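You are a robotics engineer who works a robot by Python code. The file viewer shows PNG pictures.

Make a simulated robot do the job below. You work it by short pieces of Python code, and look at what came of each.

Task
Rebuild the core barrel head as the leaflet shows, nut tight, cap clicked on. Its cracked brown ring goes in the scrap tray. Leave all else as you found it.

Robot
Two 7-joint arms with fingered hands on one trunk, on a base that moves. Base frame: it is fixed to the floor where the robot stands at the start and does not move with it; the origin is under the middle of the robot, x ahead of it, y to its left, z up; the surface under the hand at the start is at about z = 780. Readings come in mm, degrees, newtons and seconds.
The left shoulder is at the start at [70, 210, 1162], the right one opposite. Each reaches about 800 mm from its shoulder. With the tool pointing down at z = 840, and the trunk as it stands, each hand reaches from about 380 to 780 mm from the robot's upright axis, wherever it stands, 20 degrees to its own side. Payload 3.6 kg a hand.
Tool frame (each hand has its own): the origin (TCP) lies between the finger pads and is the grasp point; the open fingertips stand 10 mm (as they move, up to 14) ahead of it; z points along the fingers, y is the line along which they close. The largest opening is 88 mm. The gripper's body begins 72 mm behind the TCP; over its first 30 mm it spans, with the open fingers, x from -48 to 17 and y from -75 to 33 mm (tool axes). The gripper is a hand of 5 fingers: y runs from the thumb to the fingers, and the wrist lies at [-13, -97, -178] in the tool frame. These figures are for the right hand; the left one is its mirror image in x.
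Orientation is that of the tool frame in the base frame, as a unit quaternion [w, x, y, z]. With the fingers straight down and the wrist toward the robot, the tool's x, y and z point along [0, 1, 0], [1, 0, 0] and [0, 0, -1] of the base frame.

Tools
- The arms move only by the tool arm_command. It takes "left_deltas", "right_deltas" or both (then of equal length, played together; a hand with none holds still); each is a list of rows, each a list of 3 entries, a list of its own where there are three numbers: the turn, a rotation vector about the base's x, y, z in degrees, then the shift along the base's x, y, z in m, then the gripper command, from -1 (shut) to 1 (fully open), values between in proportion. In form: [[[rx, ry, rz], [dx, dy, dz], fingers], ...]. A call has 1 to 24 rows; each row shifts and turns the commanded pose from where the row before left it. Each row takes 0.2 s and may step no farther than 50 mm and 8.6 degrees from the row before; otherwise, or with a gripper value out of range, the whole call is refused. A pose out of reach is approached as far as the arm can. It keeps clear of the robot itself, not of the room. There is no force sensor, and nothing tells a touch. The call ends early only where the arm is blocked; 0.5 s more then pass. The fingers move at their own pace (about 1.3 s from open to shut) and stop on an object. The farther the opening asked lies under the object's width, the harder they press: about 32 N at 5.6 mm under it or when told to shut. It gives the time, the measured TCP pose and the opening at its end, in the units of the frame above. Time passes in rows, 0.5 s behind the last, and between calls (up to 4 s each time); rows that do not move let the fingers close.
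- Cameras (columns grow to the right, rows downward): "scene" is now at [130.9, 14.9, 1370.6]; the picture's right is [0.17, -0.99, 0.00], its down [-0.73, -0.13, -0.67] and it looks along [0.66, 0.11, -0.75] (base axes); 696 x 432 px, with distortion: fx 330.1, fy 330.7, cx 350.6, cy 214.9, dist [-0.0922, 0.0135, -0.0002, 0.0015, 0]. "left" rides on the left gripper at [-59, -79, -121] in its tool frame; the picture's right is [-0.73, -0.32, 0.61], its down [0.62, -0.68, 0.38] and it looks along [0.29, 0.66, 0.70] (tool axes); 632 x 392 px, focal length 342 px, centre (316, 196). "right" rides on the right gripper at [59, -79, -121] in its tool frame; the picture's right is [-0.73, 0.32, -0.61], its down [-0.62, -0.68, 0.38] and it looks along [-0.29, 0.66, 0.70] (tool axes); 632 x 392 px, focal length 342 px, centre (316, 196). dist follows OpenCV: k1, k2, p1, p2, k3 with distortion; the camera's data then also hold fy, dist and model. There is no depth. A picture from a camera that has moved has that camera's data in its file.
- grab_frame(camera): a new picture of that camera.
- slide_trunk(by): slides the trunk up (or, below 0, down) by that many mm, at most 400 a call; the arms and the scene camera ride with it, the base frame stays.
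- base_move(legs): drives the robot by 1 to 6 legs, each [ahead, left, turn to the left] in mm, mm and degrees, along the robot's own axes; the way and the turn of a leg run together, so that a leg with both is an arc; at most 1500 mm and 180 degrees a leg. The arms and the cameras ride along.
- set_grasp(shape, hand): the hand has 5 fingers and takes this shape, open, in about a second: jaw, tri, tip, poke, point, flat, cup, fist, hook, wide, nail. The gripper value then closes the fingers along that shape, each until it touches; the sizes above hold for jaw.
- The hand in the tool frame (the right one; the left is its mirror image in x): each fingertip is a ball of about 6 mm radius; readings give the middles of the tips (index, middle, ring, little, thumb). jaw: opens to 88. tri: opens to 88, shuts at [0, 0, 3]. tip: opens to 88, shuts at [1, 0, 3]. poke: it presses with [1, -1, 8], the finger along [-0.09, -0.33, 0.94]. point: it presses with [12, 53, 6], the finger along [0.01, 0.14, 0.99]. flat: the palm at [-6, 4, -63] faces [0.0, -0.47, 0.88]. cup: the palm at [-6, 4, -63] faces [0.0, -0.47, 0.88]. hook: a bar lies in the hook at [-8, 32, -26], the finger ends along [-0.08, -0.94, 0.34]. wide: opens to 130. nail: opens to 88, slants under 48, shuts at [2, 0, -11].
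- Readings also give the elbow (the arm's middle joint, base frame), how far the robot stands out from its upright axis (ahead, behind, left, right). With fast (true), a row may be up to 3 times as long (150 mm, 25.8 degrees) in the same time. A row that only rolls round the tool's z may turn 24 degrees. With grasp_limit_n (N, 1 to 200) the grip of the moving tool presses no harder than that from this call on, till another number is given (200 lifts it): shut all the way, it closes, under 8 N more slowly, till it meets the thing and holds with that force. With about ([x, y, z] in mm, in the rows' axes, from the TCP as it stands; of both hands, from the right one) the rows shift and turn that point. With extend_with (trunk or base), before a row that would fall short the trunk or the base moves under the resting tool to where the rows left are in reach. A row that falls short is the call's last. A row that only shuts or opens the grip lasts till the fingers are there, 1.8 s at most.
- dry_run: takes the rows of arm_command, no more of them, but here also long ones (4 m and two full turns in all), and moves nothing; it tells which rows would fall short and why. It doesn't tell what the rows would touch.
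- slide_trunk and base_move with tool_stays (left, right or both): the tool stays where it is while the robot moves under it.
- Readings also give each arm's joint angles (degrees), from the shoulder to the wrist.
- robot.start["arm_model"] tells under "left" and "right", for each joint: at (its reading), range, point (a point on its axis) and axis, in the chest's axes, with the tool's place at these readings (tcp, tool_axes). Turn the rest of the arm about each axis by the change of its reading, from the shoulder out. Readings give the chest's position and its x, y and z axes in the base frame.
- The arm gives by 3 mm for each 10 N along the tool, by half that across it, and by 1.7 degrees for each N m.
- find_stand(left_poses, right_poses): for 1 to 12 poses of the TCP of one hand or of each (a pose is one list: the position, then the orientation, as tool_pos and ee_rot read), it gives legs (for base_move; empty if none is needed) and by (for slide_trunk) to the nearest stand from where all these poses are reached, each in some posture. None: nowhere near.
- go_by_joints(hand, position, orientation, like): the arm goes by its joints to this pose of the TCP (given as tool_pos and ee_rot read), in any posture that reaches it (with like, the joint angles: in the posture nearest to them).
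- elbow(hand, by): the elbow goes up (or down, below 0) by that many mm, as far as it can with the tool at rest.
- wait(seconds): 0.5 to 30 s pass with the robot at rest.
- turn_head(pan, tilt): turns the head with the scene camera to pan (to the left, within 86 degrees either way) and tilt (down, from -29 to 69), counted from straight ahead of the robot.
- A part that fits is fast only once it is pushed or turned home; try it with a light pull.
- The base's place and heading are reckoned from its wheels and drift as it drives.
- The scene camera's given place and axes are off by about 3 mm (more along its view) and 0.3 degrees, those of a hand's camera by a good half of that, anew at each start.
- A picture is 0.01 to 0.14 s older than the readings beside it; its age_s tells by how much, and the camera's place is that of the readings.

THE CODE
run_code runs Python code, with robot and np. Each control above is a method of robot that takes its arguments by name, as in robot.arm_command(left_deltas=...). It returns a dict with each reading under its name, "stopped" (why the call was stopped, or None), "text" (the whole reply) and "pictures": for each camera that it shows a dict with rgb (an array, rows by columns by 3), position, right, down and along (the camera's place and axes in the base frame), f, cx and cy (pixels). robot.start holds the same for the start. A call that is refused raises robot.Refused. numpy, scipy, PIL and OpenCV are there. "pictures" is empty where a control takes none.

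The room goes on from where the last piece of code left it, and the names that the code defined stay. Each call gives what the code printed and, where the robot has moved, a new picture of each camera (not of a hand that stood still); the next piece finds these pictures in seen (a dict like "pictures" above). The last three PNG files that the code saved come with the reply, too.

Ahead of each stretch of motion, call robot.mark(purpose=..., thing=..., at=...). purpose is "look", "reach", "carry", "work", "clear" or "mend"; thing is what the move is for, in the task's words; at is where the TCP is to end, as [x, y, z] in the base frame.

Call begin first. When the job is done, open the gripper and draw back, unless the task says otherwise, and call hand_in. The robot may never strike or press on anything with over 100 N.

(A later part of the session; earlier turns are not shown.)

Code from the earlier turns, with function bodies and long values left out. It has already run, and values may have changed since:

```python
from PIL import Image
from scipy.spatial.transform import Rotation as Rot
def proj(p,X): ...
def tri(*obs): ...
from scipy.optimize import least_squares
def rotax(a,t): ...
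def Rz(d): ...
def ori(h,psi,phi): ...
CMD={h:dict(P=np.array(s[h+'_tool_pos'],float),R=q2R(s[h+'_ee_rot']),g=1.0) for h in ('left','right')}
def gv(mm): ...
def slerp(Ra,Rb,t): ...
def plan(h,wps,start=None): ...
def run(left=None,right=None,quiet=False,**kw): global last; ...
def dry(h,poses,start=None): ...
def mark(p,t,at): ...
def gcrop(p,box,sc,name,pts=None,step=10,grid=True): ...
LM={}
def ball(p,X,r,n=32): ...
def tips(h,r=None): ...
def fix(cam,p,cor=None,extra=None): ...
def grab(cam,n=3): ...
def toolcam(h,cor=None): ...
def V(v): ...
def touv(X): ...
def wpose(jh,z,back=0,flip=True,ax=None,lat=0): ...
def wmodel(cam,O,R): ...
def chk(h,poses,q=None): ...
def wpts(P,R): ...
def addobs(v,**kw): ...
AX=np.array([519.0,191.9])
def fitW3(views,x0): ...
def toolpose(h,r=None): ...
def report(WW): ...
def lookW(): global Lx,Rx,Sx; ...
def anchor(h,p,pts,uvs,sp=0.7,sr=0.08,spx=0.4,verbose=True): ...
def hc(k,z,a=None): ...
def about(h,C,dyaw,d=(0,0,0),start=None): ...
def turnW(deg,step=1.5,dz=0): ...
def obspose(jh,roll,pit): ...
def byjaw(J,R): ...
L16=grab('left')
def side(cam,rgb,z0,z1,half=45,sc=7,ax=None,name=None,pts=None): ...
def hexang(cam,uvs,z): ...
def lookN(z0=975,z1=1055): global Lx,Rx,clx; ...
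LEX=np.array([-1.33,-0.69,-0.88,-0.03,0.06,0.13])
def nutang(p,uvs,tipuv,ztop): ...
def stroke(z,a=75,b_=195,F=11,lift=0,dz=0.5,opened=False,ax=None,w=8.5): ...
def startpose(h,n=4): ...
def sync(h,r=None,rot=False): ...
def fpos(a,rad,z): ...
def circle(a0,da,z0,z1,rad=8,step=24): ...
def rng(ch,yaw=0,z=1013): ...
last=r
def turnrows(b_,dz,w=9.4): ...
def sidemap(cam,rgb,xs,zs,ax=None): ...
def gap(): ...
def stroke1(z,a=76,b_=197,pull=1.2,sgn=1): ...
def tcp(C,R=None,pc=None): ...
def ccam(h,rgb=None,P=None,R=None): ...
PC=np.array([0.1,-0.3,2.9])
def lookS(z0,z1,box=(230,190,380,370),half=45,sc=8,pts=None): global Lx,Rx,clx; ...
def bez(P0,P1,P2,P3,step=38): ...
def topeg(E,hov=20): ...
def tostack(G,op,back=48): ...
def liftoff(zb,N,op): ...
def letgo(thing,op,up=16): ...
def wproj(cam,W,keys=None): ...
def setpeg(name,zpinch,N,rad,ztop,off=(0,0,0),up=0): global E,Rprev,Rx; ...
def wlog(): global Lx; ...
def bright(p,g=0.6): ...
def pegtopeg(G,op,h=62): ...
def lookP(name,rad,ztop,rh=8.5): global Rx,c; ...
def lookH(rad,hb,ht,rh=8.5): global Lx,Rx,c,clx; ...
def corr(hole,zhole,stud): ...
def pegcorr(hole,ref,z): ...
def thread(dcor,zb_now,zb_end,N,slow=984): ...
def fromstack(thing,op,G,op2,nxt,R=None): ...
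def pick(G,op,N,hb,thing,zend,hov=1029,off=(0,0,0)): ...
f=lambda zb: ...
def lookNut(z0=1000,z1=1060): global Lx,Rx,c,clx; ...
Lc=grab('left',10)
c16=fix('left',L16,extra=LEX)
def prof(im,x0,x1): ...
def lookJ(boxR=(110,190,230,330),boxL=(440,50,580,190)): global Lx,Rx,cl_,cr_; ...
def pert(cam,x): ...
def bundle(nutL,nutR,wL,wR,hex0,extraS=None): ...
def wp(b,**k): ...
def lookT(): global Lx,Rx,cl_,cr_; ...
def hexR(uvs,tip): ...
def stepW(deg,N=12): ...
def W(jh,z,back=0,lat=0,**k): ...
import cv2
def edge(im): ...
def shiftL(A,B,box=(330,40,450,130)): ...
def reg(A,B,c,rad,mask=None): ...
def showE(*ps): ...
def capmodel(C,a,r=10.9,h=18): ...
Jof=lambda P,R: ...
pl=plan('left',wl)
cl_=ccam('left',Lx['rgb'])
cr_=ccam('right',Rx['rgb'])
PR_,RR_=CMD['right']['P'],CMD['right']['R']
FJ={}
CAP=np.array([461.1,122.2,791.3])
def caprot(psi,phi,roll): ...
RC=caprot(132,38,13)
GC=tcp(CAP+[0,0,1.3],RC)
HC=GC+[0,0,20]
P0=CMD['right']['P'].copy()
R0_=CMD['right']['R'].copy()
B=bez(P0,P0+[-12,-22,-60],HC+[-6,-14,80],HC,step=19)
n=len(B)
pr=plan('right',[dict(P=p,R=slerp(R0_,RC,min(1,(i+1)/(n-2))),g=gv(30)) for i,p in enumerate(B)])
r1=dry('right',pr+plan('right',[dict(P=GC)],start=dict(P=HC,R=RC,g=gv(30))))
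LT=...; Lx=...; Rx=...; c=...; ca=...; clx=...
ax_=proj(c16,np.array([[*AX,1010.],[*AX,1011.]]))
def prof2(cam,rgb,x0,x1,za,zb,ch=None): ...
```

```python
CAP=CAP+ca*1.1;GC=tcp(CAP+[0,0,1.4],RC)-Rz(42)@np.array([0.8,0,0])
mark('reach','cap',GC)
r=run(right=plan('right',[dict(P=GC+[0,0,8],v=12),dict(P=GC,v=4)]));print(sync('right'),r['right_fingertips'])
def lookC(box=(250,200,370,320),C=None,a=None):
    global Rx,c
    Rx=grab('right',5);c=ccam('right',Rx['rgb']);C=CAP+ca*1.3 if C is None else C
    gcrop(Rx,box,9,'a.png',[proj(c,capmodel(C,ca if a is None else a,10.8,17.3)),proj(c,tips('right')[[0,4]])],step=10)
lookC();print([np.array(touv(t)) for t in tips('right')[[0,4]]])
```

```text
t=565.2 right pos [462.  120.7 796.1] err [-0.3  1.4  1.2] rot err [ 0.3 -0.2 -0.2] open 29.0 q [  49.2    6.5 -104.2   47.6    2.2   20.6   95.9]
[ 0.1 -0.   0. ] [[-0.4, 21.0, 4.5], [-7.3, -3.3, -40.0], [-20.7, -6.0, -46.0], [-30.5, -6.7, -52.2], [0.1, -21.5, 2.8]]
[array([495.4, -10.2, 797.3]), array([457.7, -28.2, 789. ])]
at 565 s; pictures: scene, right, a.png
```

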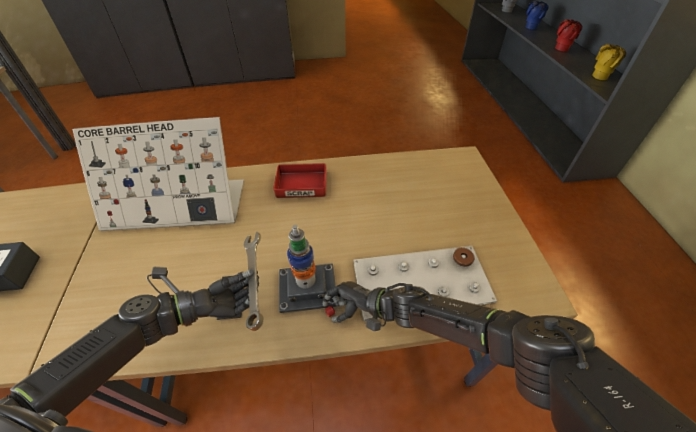

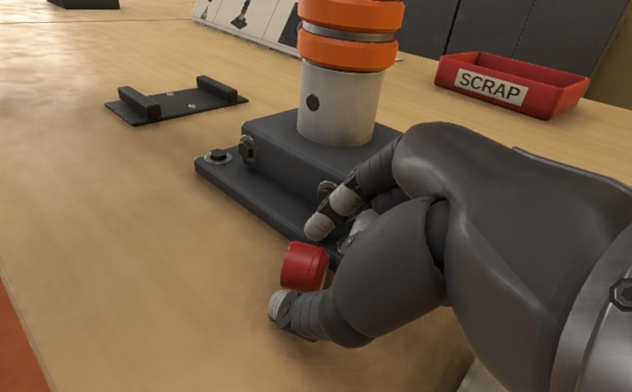

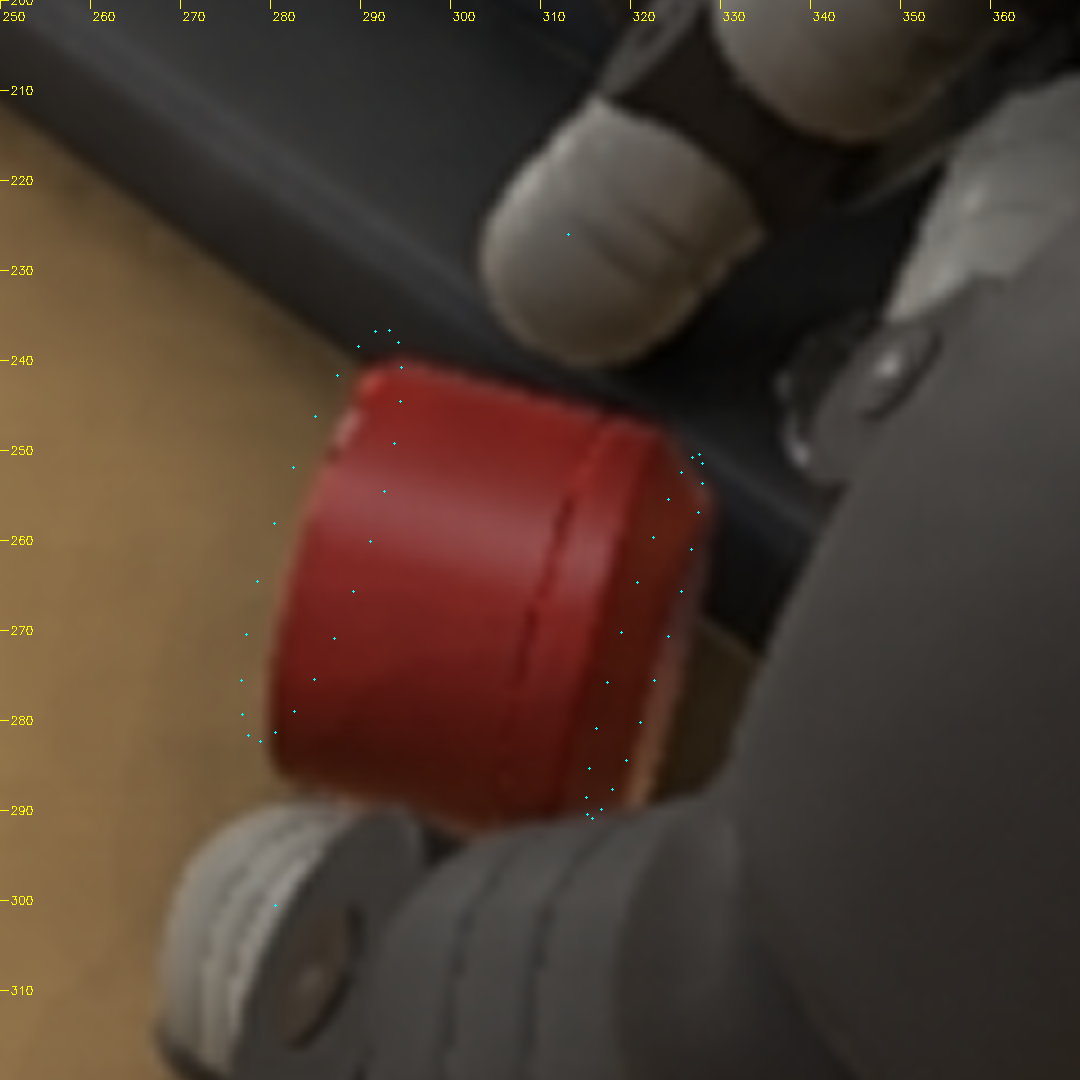

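```python
G2=CMD['right']['P']+ca*1.2+[0,0,-1.5]-Rz(42)@np.array([0.8,0,0])
mark('reach','cap',G2)
r=run(right=plan('right',[dict(P=G2,g=gv(26)),dict(g=-1)]),grasp_limit_n=7);print(sync('right'),r['right_fingertips'],r['right_opening'])
lookC()
```

```text
t=566.5 right pos [464.5 118.  796.8] err [1.9 0.1 3.4] rot err [ 0.5 -0.3 -0.3] open 20.7 q [  49.1    6.6 -103.8   47.2    2.2   21.    95.5]
[0.  0.1 0.1] [[1.0, 15.8, 2.7], [-7.1, -2.4, -47.8], [-21.2, -6.1, -53.3], [-29.4, -6.1, -57.8], [1.1, -11.4, 1.4]] 20.7
at 567 s; pictures: scene, right, a.png
```

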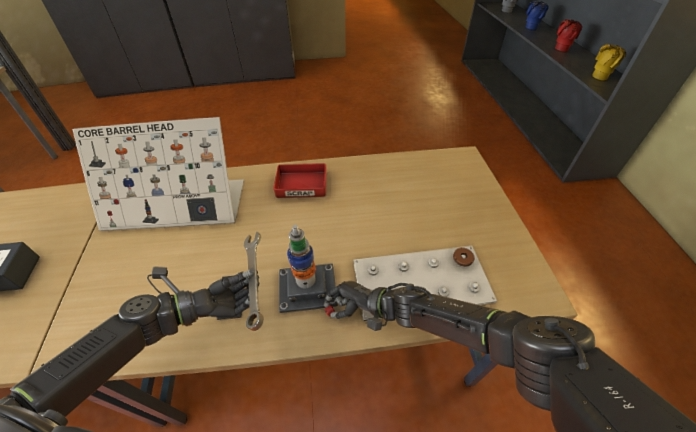

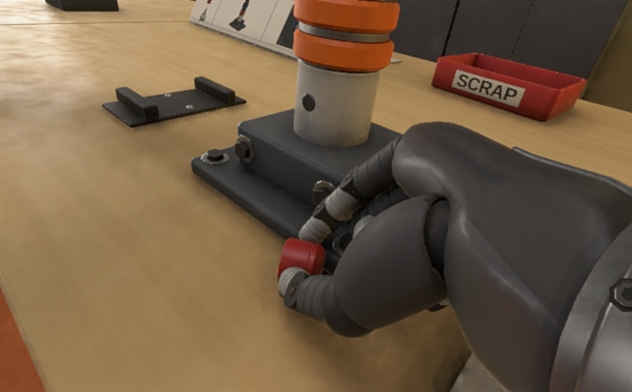

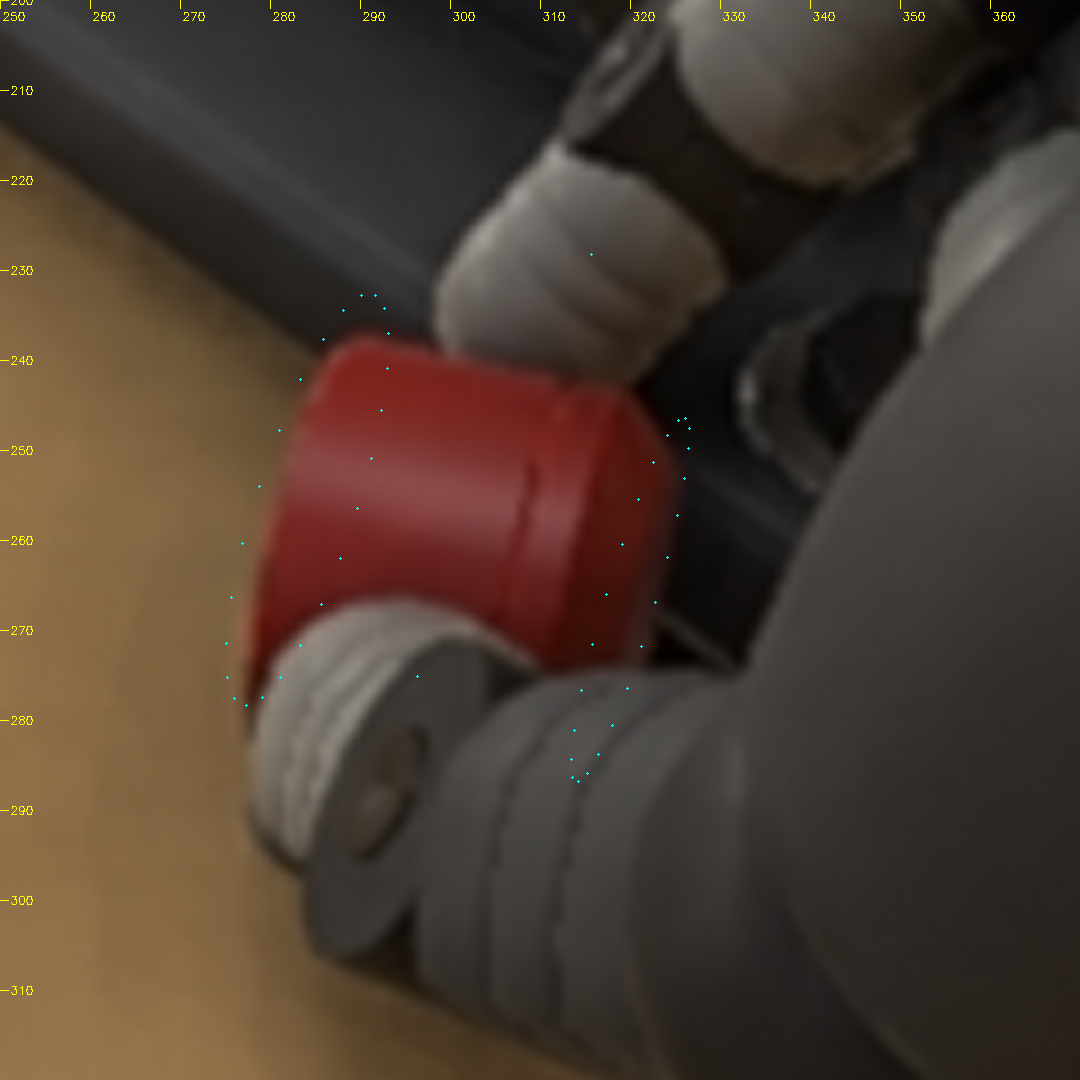

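```python
Rx=grab('right',8);c=ccam('right',Rx['rgb'])
lm=np.array([LM['boltFL'],LM['hole'],LM['scrL'],LM['scrR'],LM['boltFR']]);print(proj(c,lm))
gcrop(Rx,(160,80,360,300),5,'a.png',[proj(c,lm)],step=10)
tc=toolcam('right');T=np.array(last['right_fingertips'])[[0,4]]
print(proj(tc,T))
gcrop(Rx,(265,205,345,315),9,'b.png',[proj(tc,T)]+[proj(tc,ball(t,tc)) if False else proj(tc,t+6*np.array([np.cos(a)*tc['right']+np.sin(a)*tc['down'] for a in np.linspace(0,6.28,24)])) for t in T],step=5)
```

```text
[[216.1 150.7]
 [309.8  94. ]
 [169.9  87.9]
 [191.3  99.6]
 [350.5 239.4]]
[[311.5 234.7]
 [292.  281.8]]
at 567 s; pictures: a.png, b.png
```

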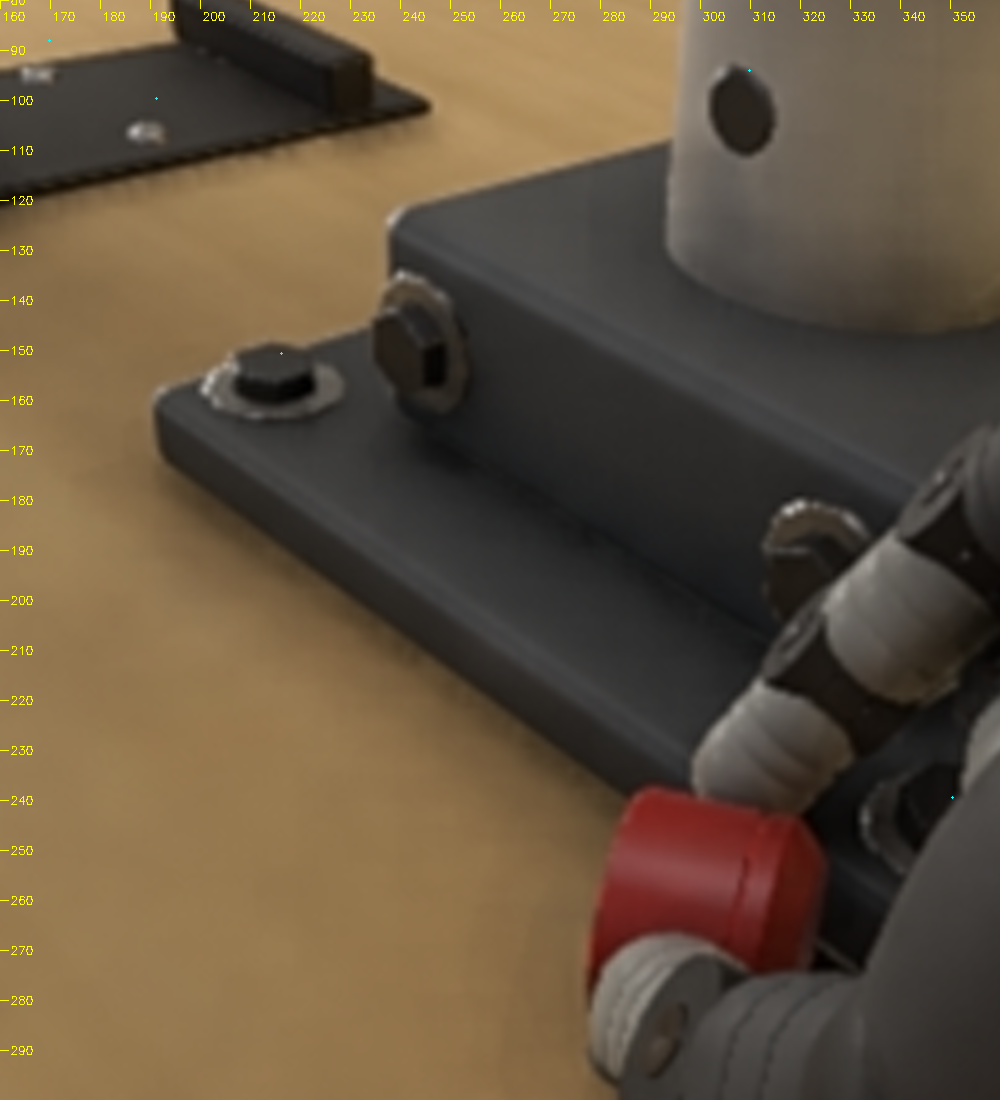

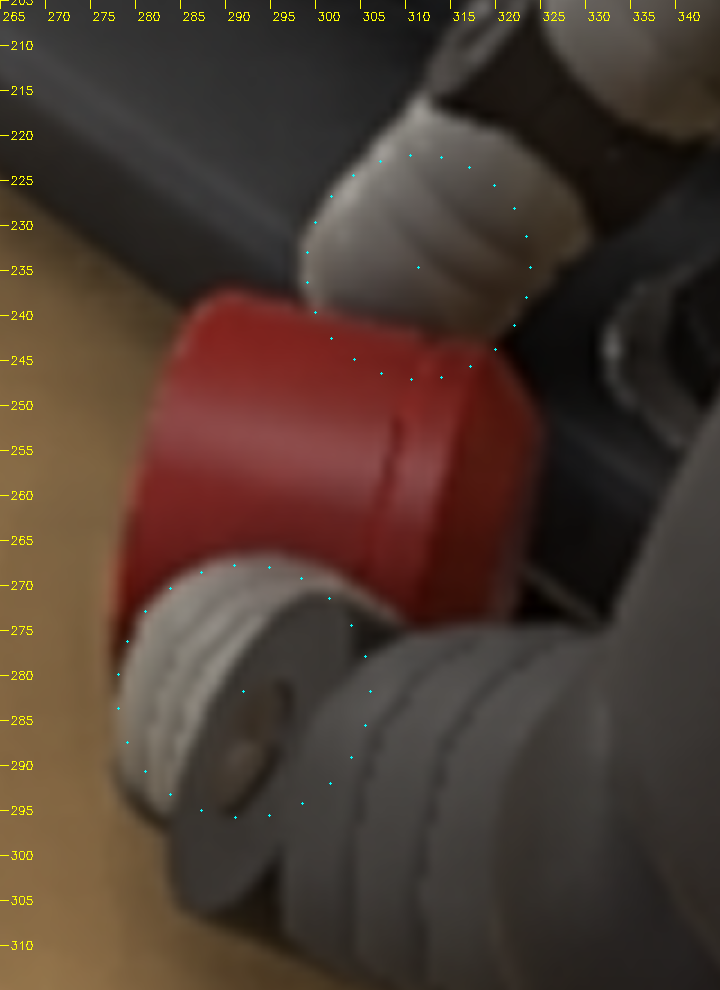

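```python
yd=Rz(42)@np.array([1.,0,0]);RC2=caprot(132,38,6)
C0=CMD['right']['P']+RC@PC
C1=C0-10*yd;C2=C1+[0,0,-1.8]
mark('mend','cap, too near the fixture',tcp(C2,RC2))
r=run(right=plan('right',[dict(P=tcp(C0+[0,0,1.5]-3*yd,RC)),dict(P=tcp(C1+[0,0,1.5],RC),v=4),dict(g=gv(26)),dict(P=tcp(C2,RC2),R=RC2,n=2)]),grasp_limit_n=4);print(sync('right'),r['right_fingertips'],r['right_opening'])
Rx=grab('right',6);c=ccam('right',Rx['rgb']);T=np.array(last['right_fingertips'])[[0,4]]
def showT(box=(265,205,355,325)):
    T=np.array(last['right_fingertips'])[[0,4]]
    return gcrop(Rx,box,9,None,[proj(tc,T),proj(tc,T.mean(0)[None])]+[proj(tc,t+6*np.array([np.cos(a)*tc['right']+np.sin(a)*tc['down'] for a in np.linspace(0,6.28,24)])) for t in T],step=5)
Image.fromarray(showT()).save('b.png');gcrop(Rx,(160,70,360,270),4,'a.png',[proj(c,lm)],step=10)
```

```text
t=568.8 right pos [455.  111.2 792. ] err [-0.4 -0.3  0.3] rot err [ 0.4 -0.2 -0.5] open 25.8 q [  54.2    6.4 -113.2   50.3    3.5   17.9  105.5]
[-1.4  0.5 -1.3] [[0.5, 17.3, 2.9], [-6.8, -3.3, -46.0], [-20.7, -4.2, -51.7], [-30.9, -4.9, -57.4], [-0.2, -15.5, 1.1]] 25.8
at 569 s; pictures: scene, right, b.png, a.png
```

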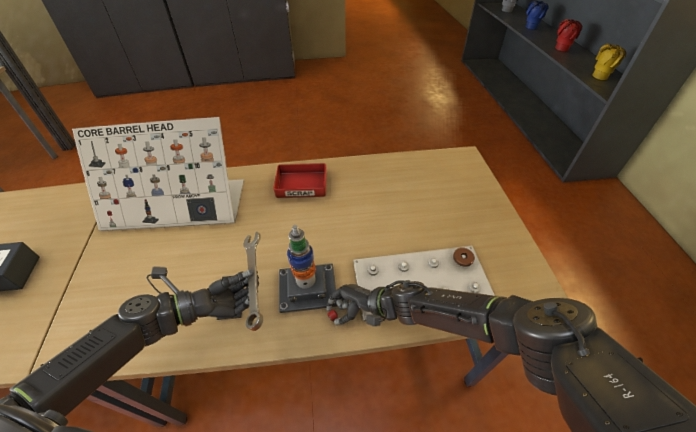

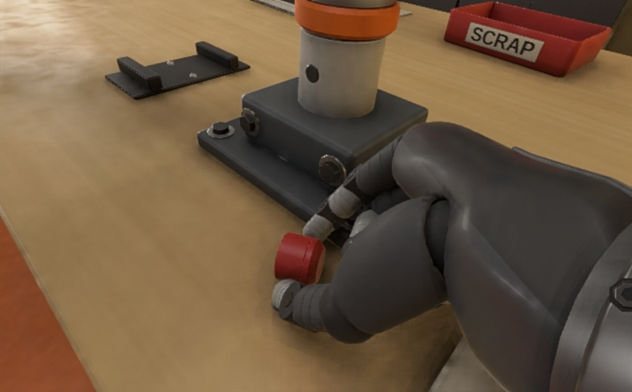

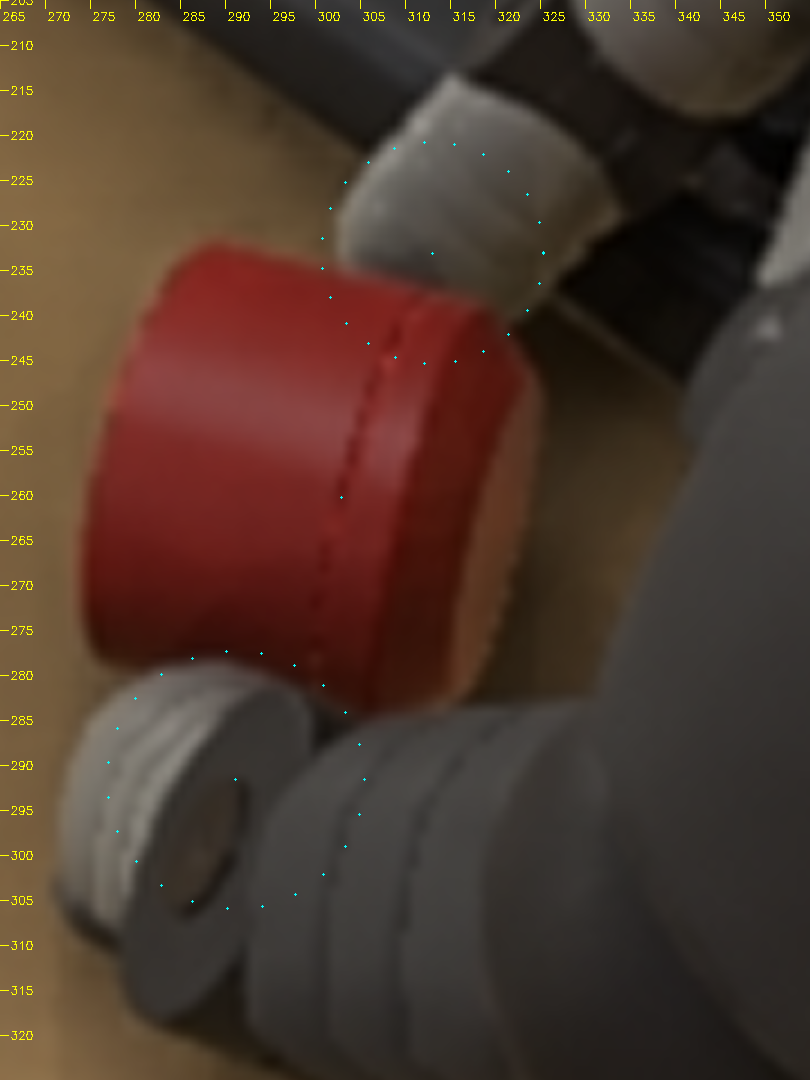

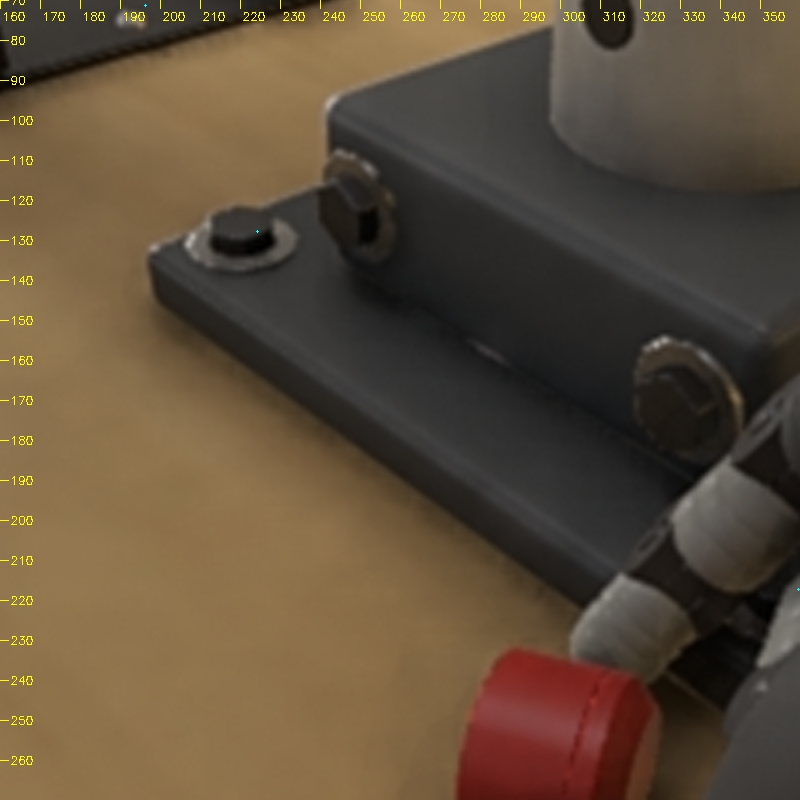

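```python
def campert(c,pts,uvs,sp=2.5,sr=0.25):
    f=lambda x:np.r_[((proj(pert(c,x),pts)-uvs)/.7).ravel(),x[:3]/sp,x[3:]/sr];r_=least_squares(f,np.zeros(6));print('cam',r_.x.round(1),r_.fun[:-6].round(1));return pert(c,r_.x),r_.x
print(proj(c,lm))
c2,xx=campert(c,lm[:4],np.array([(220.3,130.5),(312.5,73.3),(170.5,62.3),(192.5,74.7)]))
def capsil(cam,C,a,prof=((0,10.2),(0.6,10.8),(14.5,10.8),(17.6,8.2))):
    a=a/np.linalg.norm(a);e1=np.cross(a,[0.3,0.2,1.]);e1/=np.linalg.norm(e1);e2=np.cross(a,e1);t=np.linspace(0,2*np.pi,73)[:-1];ring=np.outer(np.cos(t),e1)+np.outer(np.sin(t),e2)
    uv=proj(cam,np.vstack([C+a*(h-7.25)+r*ring for h,r in prof]));return cv2.convexHull(uv.astype(np.float32))
def redpts(rgb,box,excl=None):
    x0,y0,x1,y1=box;im=cv2.resize(rgb[y0:y1,x0:x1].astype(np.float32),None,fx=4,fy=4,interpolation=cv2.INTER_CUBIC)
    m=((im[...,0]>2.2*im[...,1])&(im[...,0]>50))|((im[...,0]>1.55*im[...,1])&(im[...,2]>0.85*im[...,1])&(im[...,0]>90))
    cs=max(cv2.findContours(m.astype(np.uint8),cv2.RETR_EXTERNAL,cv2.CHAIN_APPROX_NONE)[0],key=len)[:,0]
    return (cs+.5)/4-.5+[x0,y0]
sil=np.array([(288,232),(283,236),(278,247),(274.5,261),(274.2,272),(277,278.5),(283,279.7),(296,233.3),(303,235),(318,238.5),(324.7,248),(324.3,259),(321,273),(316,282.5),(305,284.7)])
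def f(x):
    H=capsil(c2,np.array([x[0],x[1],791.4]),Rz(x[2])@np.array([1.,0,0]));return [cv2.pointPolygonTest(H,(float(u),float(v)),True) for u,v in sil]
r_=least_squares(f,[454,113,-48],diff_step=None,x_scale=[1,1,3],jac='3-point',method='trf',loss='soft_l1') if False else None
from scipy.optimize import minimize
r_=minimize(lambda x:np.sum(np.square(f(x))),[454,113,-48],method='Nelder-Mead',options=dict(initial_simplex=np.array([[454,113,-48],[456,113,-48],[454,115,-48],[454,113,-54.]])));print(r_.x,np.round(f(r_.x),1))
CAPn=np.array([*r_.x[:2],791.4]);an=Rz(r_.x[2])@np.array([1.,0,0])
Rr=Rot.from_rotvec(np.radians(xx[3:])).as_matrix();Pact=c2['position']-Rr@CMD['right']['R']@tc['position'];Ract=Rr@CMD['right']['R']
print('actual-cmd',Pact-CMD['right']['P'],'tips',[Pact+Ract@t for t in T],'pinch',Pact+Ract@PC,'cap',CAPn,'cap in tool',Ract.T@(CAPn-Pact),Ract.T@an)
gcrop(Rx,(265,205,355,325),9,'b.png',[capsil(c2,CAPn,an)[:,0]],step=5)
```

```text
[[224.3 127.7]
 [316.3  69.4]
 [173.8  58.9]
 [196.2  71.2]
 [359.6 217.4]]
cam [ 1.8  0.5  0.7  0.2 -0.2 -0.2] [ 0.4  1.  -0.6 -0.2  0.  -0.6  0.6 -0.7]
[454.3 115.6 -46.4] [ 0.  -1.  -1.1 -0.8  0.  -0.5  0.   0.6  0.4 -0.1  0.2 -1.1 -1.6 -0.6  1.5]
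actual-cmd [2.5 0.8 1.1] tips [array([468. , 125.9, 791.5]), array([444.7, 102.9, 788.9])] pinch [455.2 114.1 789.3] cap [454.3 115.6 791.4] cap in tool [2.7 0.3 2.3] [-0.8  0.  -0.6]
at 569 s; pictures: b.png
```

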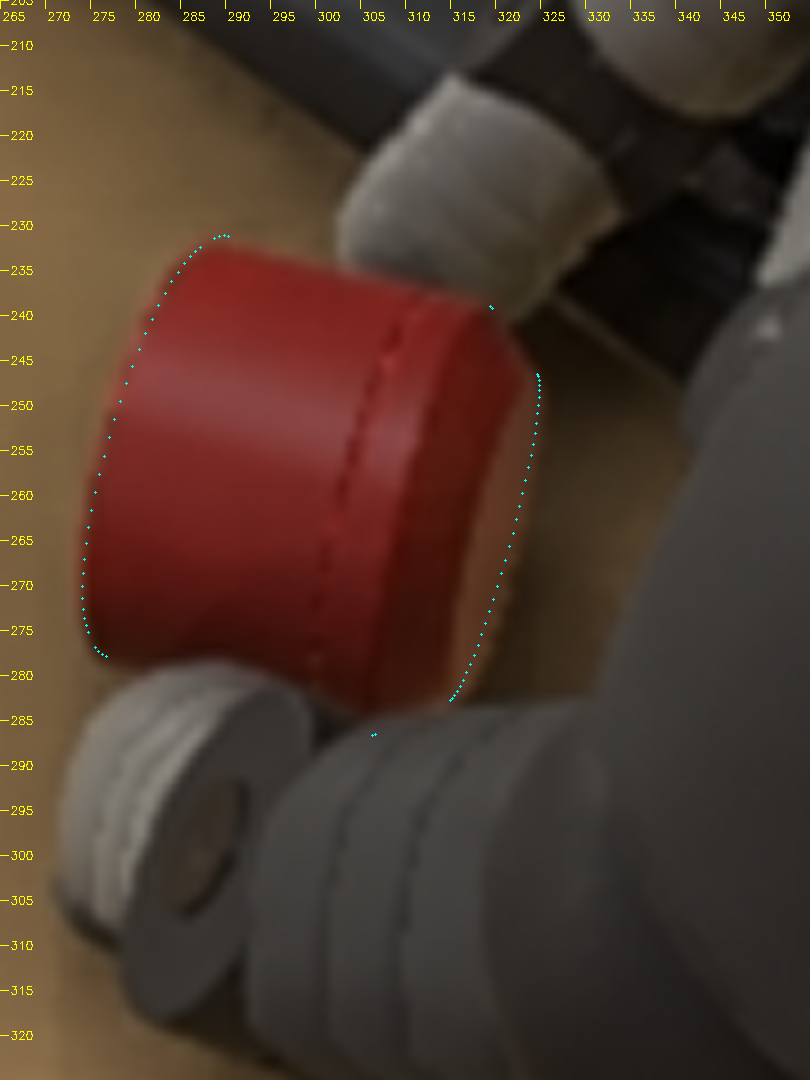

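```python
G3=CMD['right']['P']+[-0.8,1.0,0.8]
mark('reach','cap',G3)
r=run(right=plan('right',[dict(P=G3),dict(g=-1)]),grasp_limit_n=7);print(sync('right'),r['right_fingertips'],r['right_opening'])
Rx=grab('right',4);i1=showT();T=np.array(r['right_fingertips'])[[0,4]];print(np.linalg.norm(T[0]-T[1]))
if np.linalg.norm(T[0]-T[1])>28.3:
    mark('carry','cap',(*AX,1035))
    r=run(right=plan('right',[dict(d=(0,0,4)),dict(d=(-1,-2,8))]),grasp_limit_n=7);print(sync('right'),r['right_fingertips'],r['right_opening'])
Rx=grab('right',4);Image.fromarray(np.hstack([i1,showT()])).save('b.png')
```

```text
t=570.4 right pos [456.  112.1 792.1] err [ 2.8 -0.9  0.9] rot err [ 0.4 -0.2 -0.5] open 18.1 q [  54.3    6.4 -113.3   50.6    3.5   17.6  105.7]
[ 1.1 -0.7  1.1] [[1.0, 14.5, 3.3], [-7.2, -2.0, -42.7], [-21.0, -5.2, -49.4], [-30.0, -5.9, -54.0], [0.2, -14.7, 1.8]] 18.1
29.249444439168414
t=571.4 right pos [452.7 109.6 803.9] err [-0.7 -0.7 -0.4] rot err [ 0.4 -0.2 -0.5] open 19.0 q [  56.1    8.7 -113.7   56.     3.6   15.   106.2]
[0.5 0.3 0. ] [[1.0, 14.5, 3.3], [-7.3, -3.6, -44.5], [-20.8, -5.2, -50.8], [-29.2, -5.3, -56.3], [-0.1, -15.8, 1.4]] 19.0
at 571 s; pictures: scene, right, b.png
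```

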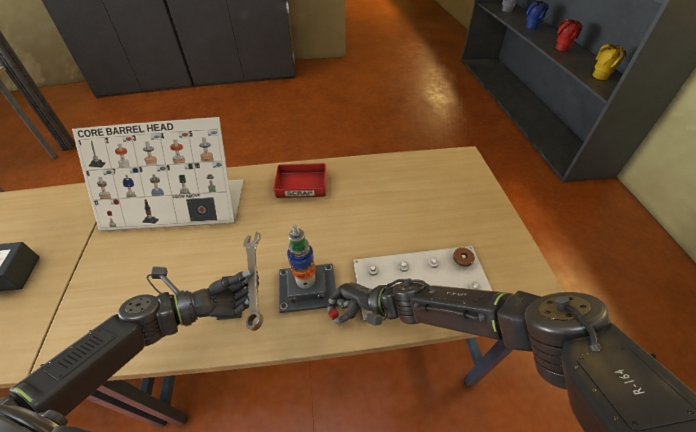

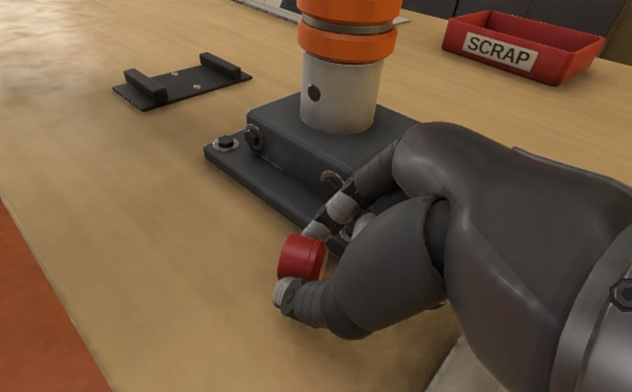

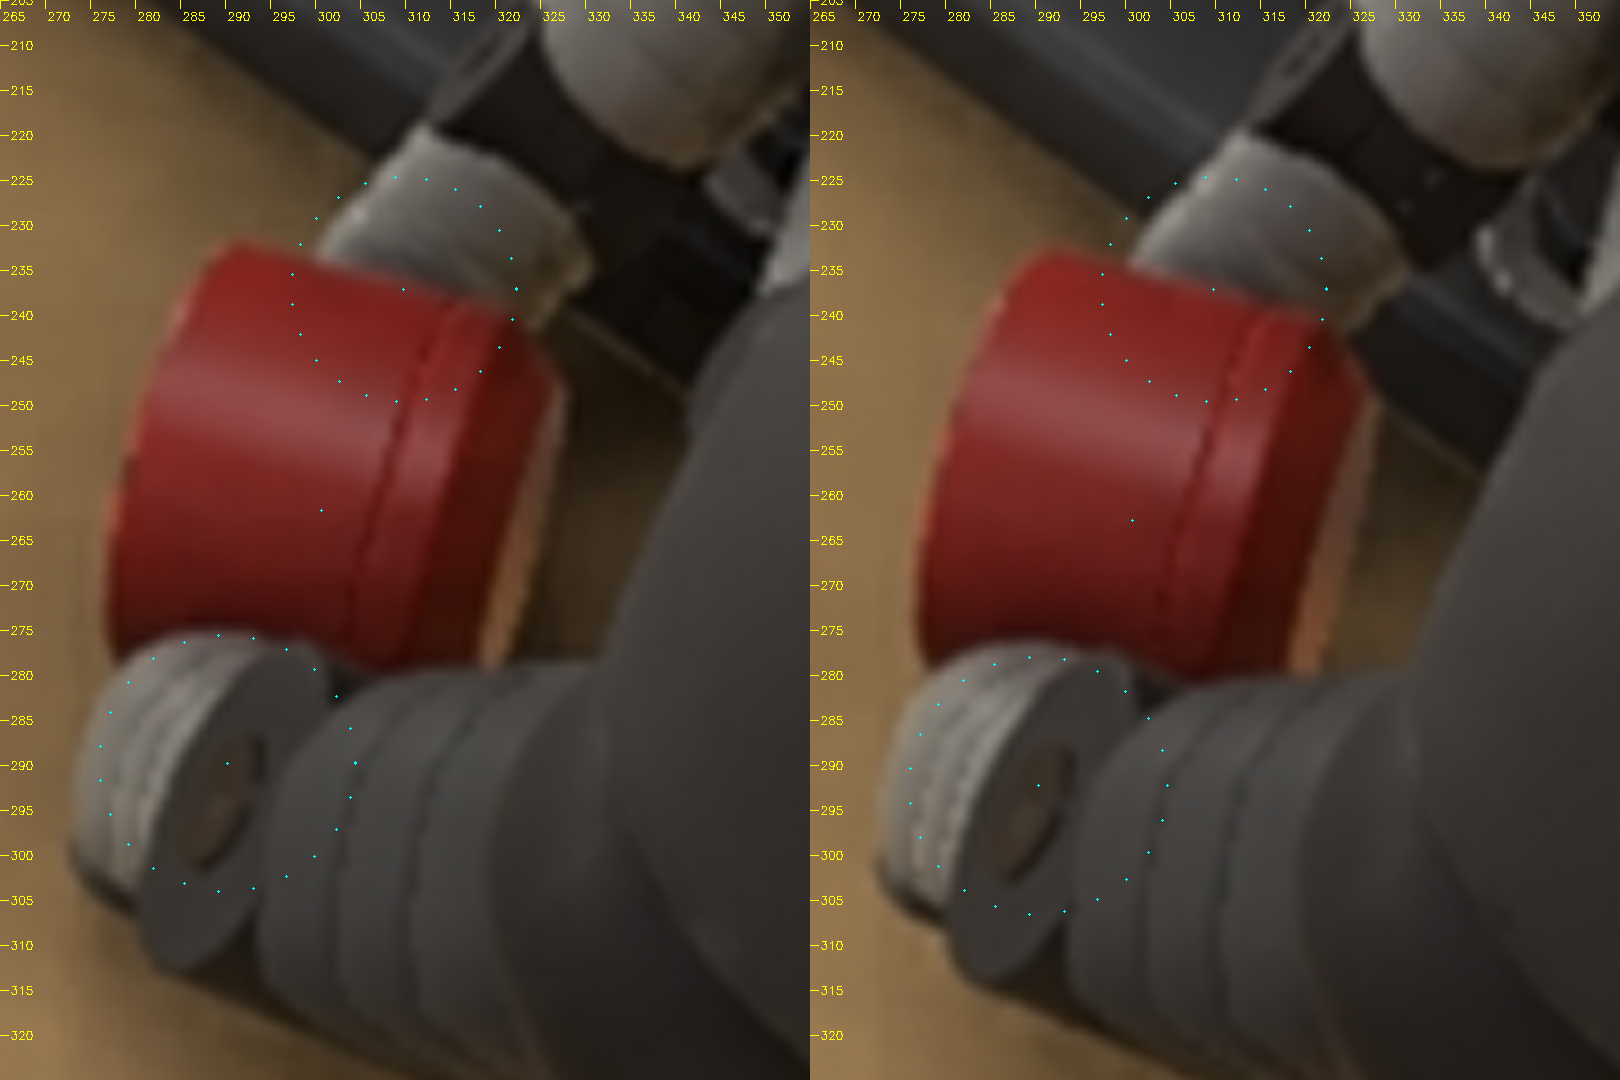

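```python
CT=np.array([1.6,0.0,2.0]);AT=-np.array([np.cos(np.radians(38)),0,np.sin(np.radians(38))])
RU=ori('right',200,-52);print(RU@AT)
Cs=CMD['right']['P']+CMD['right']['R']@CT;Ce=np.array([*AX,1040.]);R0_=CMD['right']['R'].copy()
B=bez(Cs,Cs+[0,-5,150],Ce+[-45,-60,45],Ce,step=17);n=len(B)
sm=lambda t:t
pr=plan('right',[dict(P=p-slerp(R0_,RU,min(1,(i+1)/(n-1)))@CT,R=slerp(R0_,RU,min(1,(i+1)/(n-1)))) for i,p in enumerate(B)]);print(len(pr))
for P,R,g in pr:
    pts_=np.array([P+R@v for v in (CT,FJ['dip'],FJ['pip'],FJ['mpip'],FJ['mpip']+[-26,-5,-13],tc['position'])]);print(pts_[0],[(int(np.linalg.norm(q[:2]-AX)),int(q[2])) for q in pts_])
rr=dry('right',pr);chk('right',pr[::3]+[pr[-1]])
```

```text
[-0. -0.  1.]
19
[452.2 112.2 813.7] [(103, 813), (79, 828), (79, 847), (87, 834), (104, 830), (203, 934)]
[452.4 112.  825.6] [(104, 825), (80, 841), (79, 861), (86, 848), (102, 846), (207, 943)]
[452.6 111.8 839.3] [(103, 839), (80, 856), (79, 876), (85, 864), (99, 865), (211, 953)]
[453.1 111.9 854.6] [(103, 854), (80, 872), (79, 893), (84, 882), (97, 884), (214, 964)]
[453.8 112.3 871.2] [(102, 871), (80, 890), (80, 911), (84, 900), (94, 905), (218, 976)]
[454.8 113.  888.9] [(101, 888), (80, 908), (80, 929), (83, 919), (91, 927), (221, 989)]
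[456.1 114.1 907.3] [(100, 907), (79, 926), (80, 947), (81, 939), (87, 949), (223, 1002)]
[457.8 115.8 926.3] [(97, 926), (78, 945), (80, 966), (80, 959), (84, 971), (225, 1016)]
[460.  118.  945.5] [(94, 945), (76, 964), (80, 985), (78, 979), (80, 993), (225, 1029)]
[462.8 121.  964.7] [(90, 964), (74, 983), (79, 1003), (75, 998), (75, 1015), (225, 1042)]
[466.2 124.8 983.5] [(85, 983), (71, 1001), (77, 1020), (72, 1017), (70, 1035), (223, 1055)]
[ 470.4  129.8 1001.5] [(78, 1001), (66, 1018), (75, 1036), (68, 1034), (64, 1055), (220, 1067)]
[ 475.6  136.  1018.2] [(70, 1018), (61, 1033), (71, 1050), (62, 1050), (57, 1072), (215, 1077)]
[ 482.   143.9 1032.6] [(60, 1032), (53, 1046), (65, 1062), (55, 1063), (48, 1087), (207, 1085)]
[ 489.8  153.7 1043.4] [(48, 1043), (44, 1055), (59, 1070), (46, 1073), (38, 1098), (197, 1090)]
[ 498.5  165.  1048.6] [(33, 1048), (35, 1058), (52, 1072), (38, 1076), (28, 1103), (184, 1089)]
[ 506.9  175.8 1048.2] [(20, 1048), (30, 1056), (47, 1068), (32, 1074), (22, 1101), (172, 1083)]
[ 513.7  184.9 1044.6] [(8, 1044), (28, 1050), (44, 1061), (30, 1068), (22, 1096), (162, 1074)]
[ 519.   191.9 1040. ] [(0, 1040), (28, 1046), (42, 1056), (29, 1063), (21, 1092), (153, 1070)]
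every row is in reach
right fingertips at the last pose, as now bent (base frame): [[515.0, 207.0, 1041.0], [490.0, 178.0, 1076.0], [494.0, 178.0, 1091.0], [496.0, 177.0, 1101.0], [525.0, 177.0, 1042.0]]
[453.9 110.4 814.4] [  55.8   10.3 -109.6   59.5  -15.9   12.7  117.3] 0.0 33 elbow [ 319.  -237.  1122.9] wrist [448.6 -49.  939.9]
[454.7 110.4 856. ] [  66.5   13.  -117.8   74.9    8.1    1.2   86.2] 0.0 29 elbow [ 344.7 -252.8 1169.4] wrist [437.1 -40.1 990.9]
[457.4 113.  909.2] [  61.5   19.7 -100.    87.9   52.1  -16.9   15.5] 0.0 43 elbow [ 330.7 -285.6 1156.7] wrist [ 424.6  -30.1 1049.3]
[463.7 120.2 966.9] [ 50.2  20.2 -77.7  97.2  47.7 -36.4  -9.4] 0.0 43 elbow [ 303.5 -288.3 1117.5] wrist [ 413.9  -17.4 1107.5]
[ 476.   135.5 1020.6] [ 56.1  18.4 -78.  101.3  43.6 -40.8 -16.6] 0.0 40 elbow [ 323.3 -278.7 1141.1] wrist [ 409.1    0.7 1156.8]
[ 498.4  164.7 1051.1] [ 60.9  13.4 -79.6  97.5  41.5 -40.3 -28.5] 0.0 36 elbow [ 339.9 -252.  1159.7] wrist [ 415.9   30.  1178.5]
[ 518.4  191.7 1042.5] [ 59.9   8.1 -80.   89.4  39.7 -36.4 -41.2] 0.0 31 elbow [ 339.6 -223.7 1153.7] wrist [ 427.2   55.4 1161.9]
[ 518.4  191.7 1042.5] [ 59.9   8.1 -80.   89.4  39.7 -36.4 -41.2] 0.0 31 elbow [ 339.6 -223.7 1153.7] wrist [ 427.2   55.4 1161.9]
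at 571 s; pictures: scene
```

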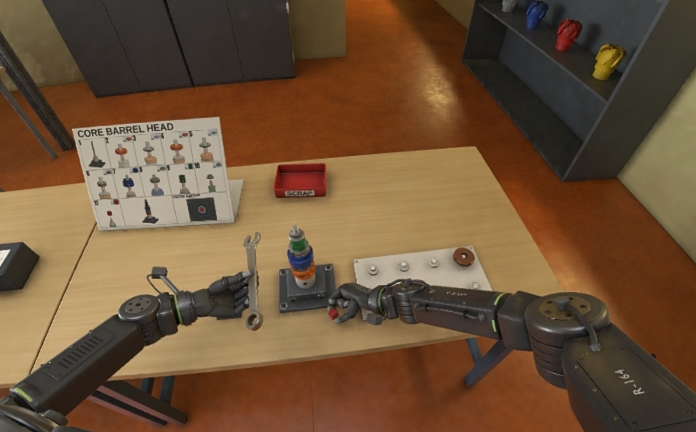

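```python
mark('carry','cap',pr[-1][0])
r=run(right=pr,grasp_limit_n=7);print(sync('right'),r['right_fingertips'],r['right_opening'],'L',r['left_fingertips'])
def lookCap(z0=995,z1=1060):
    global Lx,Rx,clx,c
    Lx=grab('left',5);Rx=grab('right',5);clx=fix('left',Lx,extra=LEX);c=ccam('right',Rx['rgb'])
    Image.fromarray(np.hstack([side(clx,Lx['rgb'],z0,z1,30,13),side(c,Rx['rgb'],z0,z1,30,13)])).save('a.png')
lookCap()
```

```text
t=575.8 right pos [ 517.7  193.4 1042. ] err [-0.7  1.7 -0.5] rot err [0.2 0.1 0.3] open 18.3 q [  99.2   -1.7 -127.6   90.1   -7.2  -19.    55.6]
[-0.1  0.   0.7] [[1.0, 14.5, 3.3], [-7.3, -3.6, -44.5], [-20.4, -4.3, -51.5], [-31.0, -4.6, -57.1], [1.2, -15.7, 1.9]] 18.3 L [[-4.3, 7.8, 5.0], [9.1, 4.7, 3.8], [24.2, 0.2, 0.8], [36.2, 2.0, -9.3], [-0.3, -6.5, 3.5]]
at 576 s; pictures: scene, right, a.png
```

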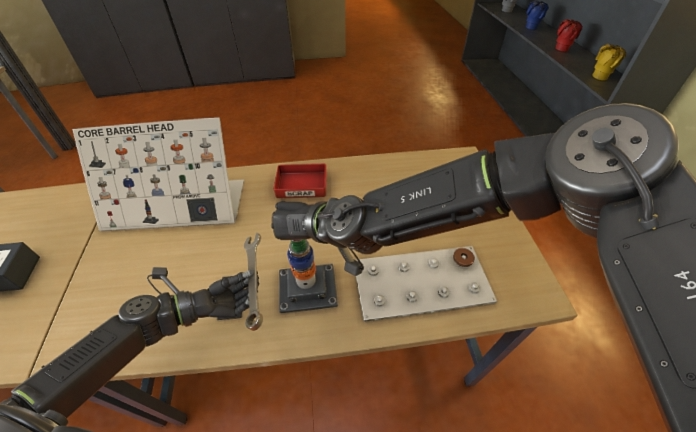

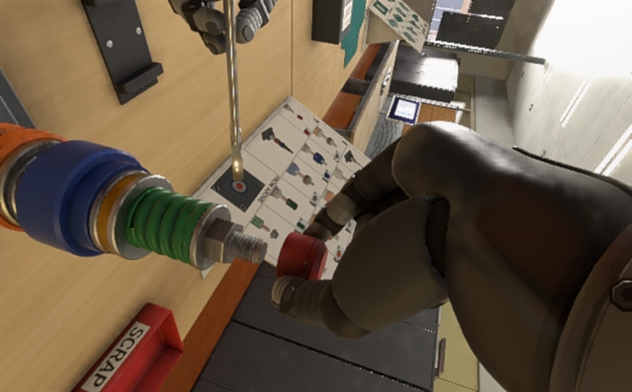

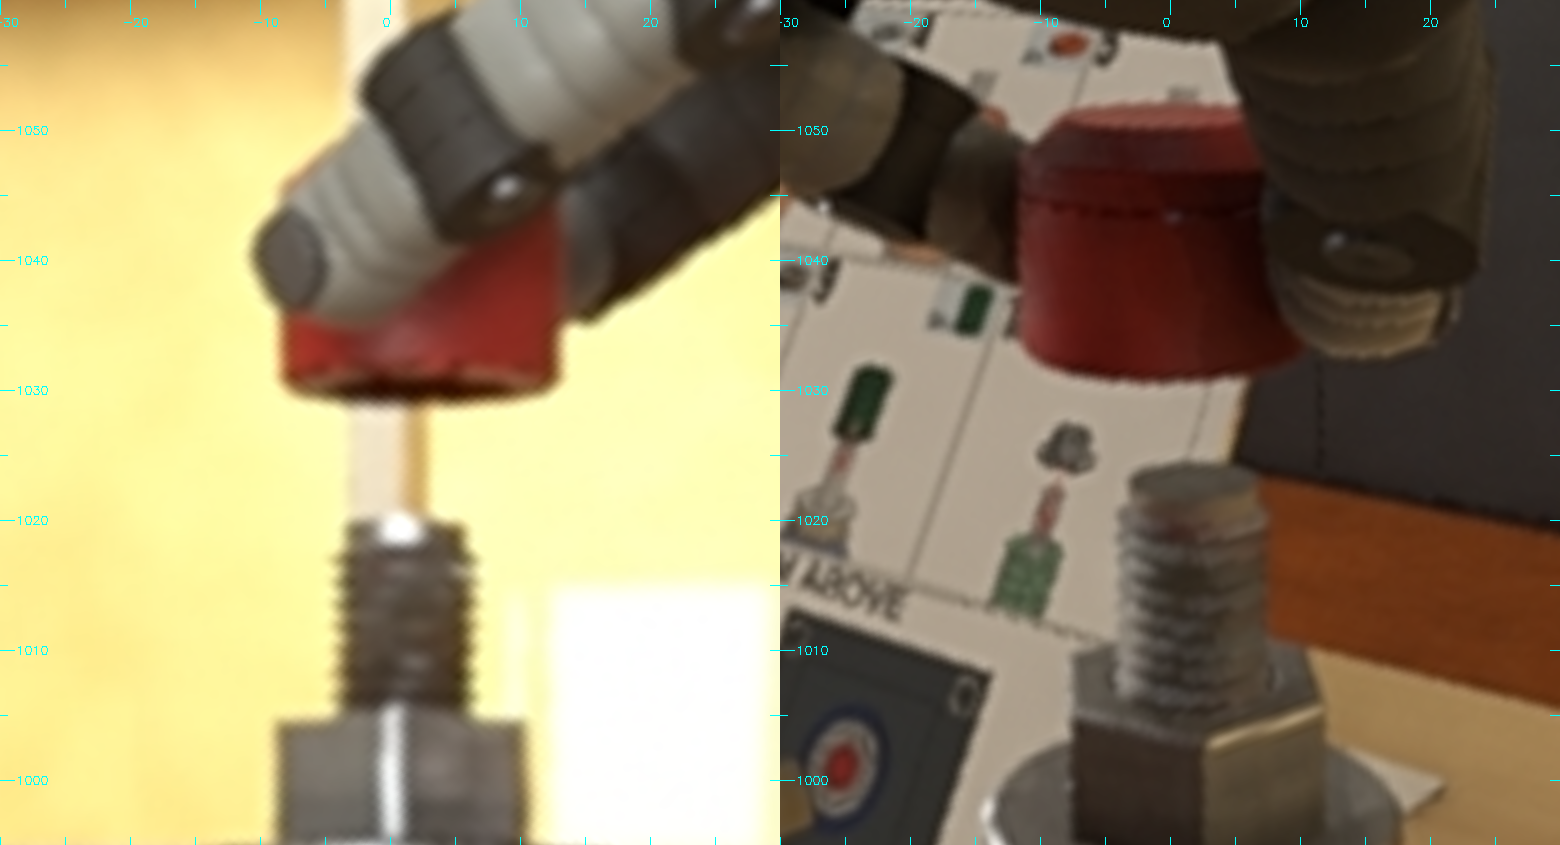

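```python
def rts():
    out=[]
    for cam in (clx,c):
        d=AX-cam['position'][:2];d/=np.linalg.norm(d);out.append([d[1],-d[0]])
    return np.array(out)
d2=np.linalg.solve(rts(),[-1.2,2.4]);print(d2)
Pn=CMD['right']['P']+[*d2,-9.5]
mark('carry','cap',Pn+[0,0,-15])
r=run(right=plan('right',[dict(d=(*d2,-4)),dict(P=Pn)]),grasp_limit_n=7);print(sync('right'),r['right_fingertips']);lookCap(990,1055)
```

```text
[ 2.1 -1.2]
t=576.8 right pos [ 519.7  190.6 1032.2] err [-0.8  0.1 -1.5] rot err [0.2 0.1 0.2] open 18.3 q [  97.3   -1.3 -127.4   89.1   -8.5  -18.8   55.1]
[-0.1  0.   0. ] [[1.0, 14.5, 3.3], [-7.3, -3.6, -44.5], [-20.4, -4.3, -51.5], [-31.0, -4.6, -57.1], [1.2, -15.7, 1.9]]
at 577 s; pictures: scene, right, a.png
```

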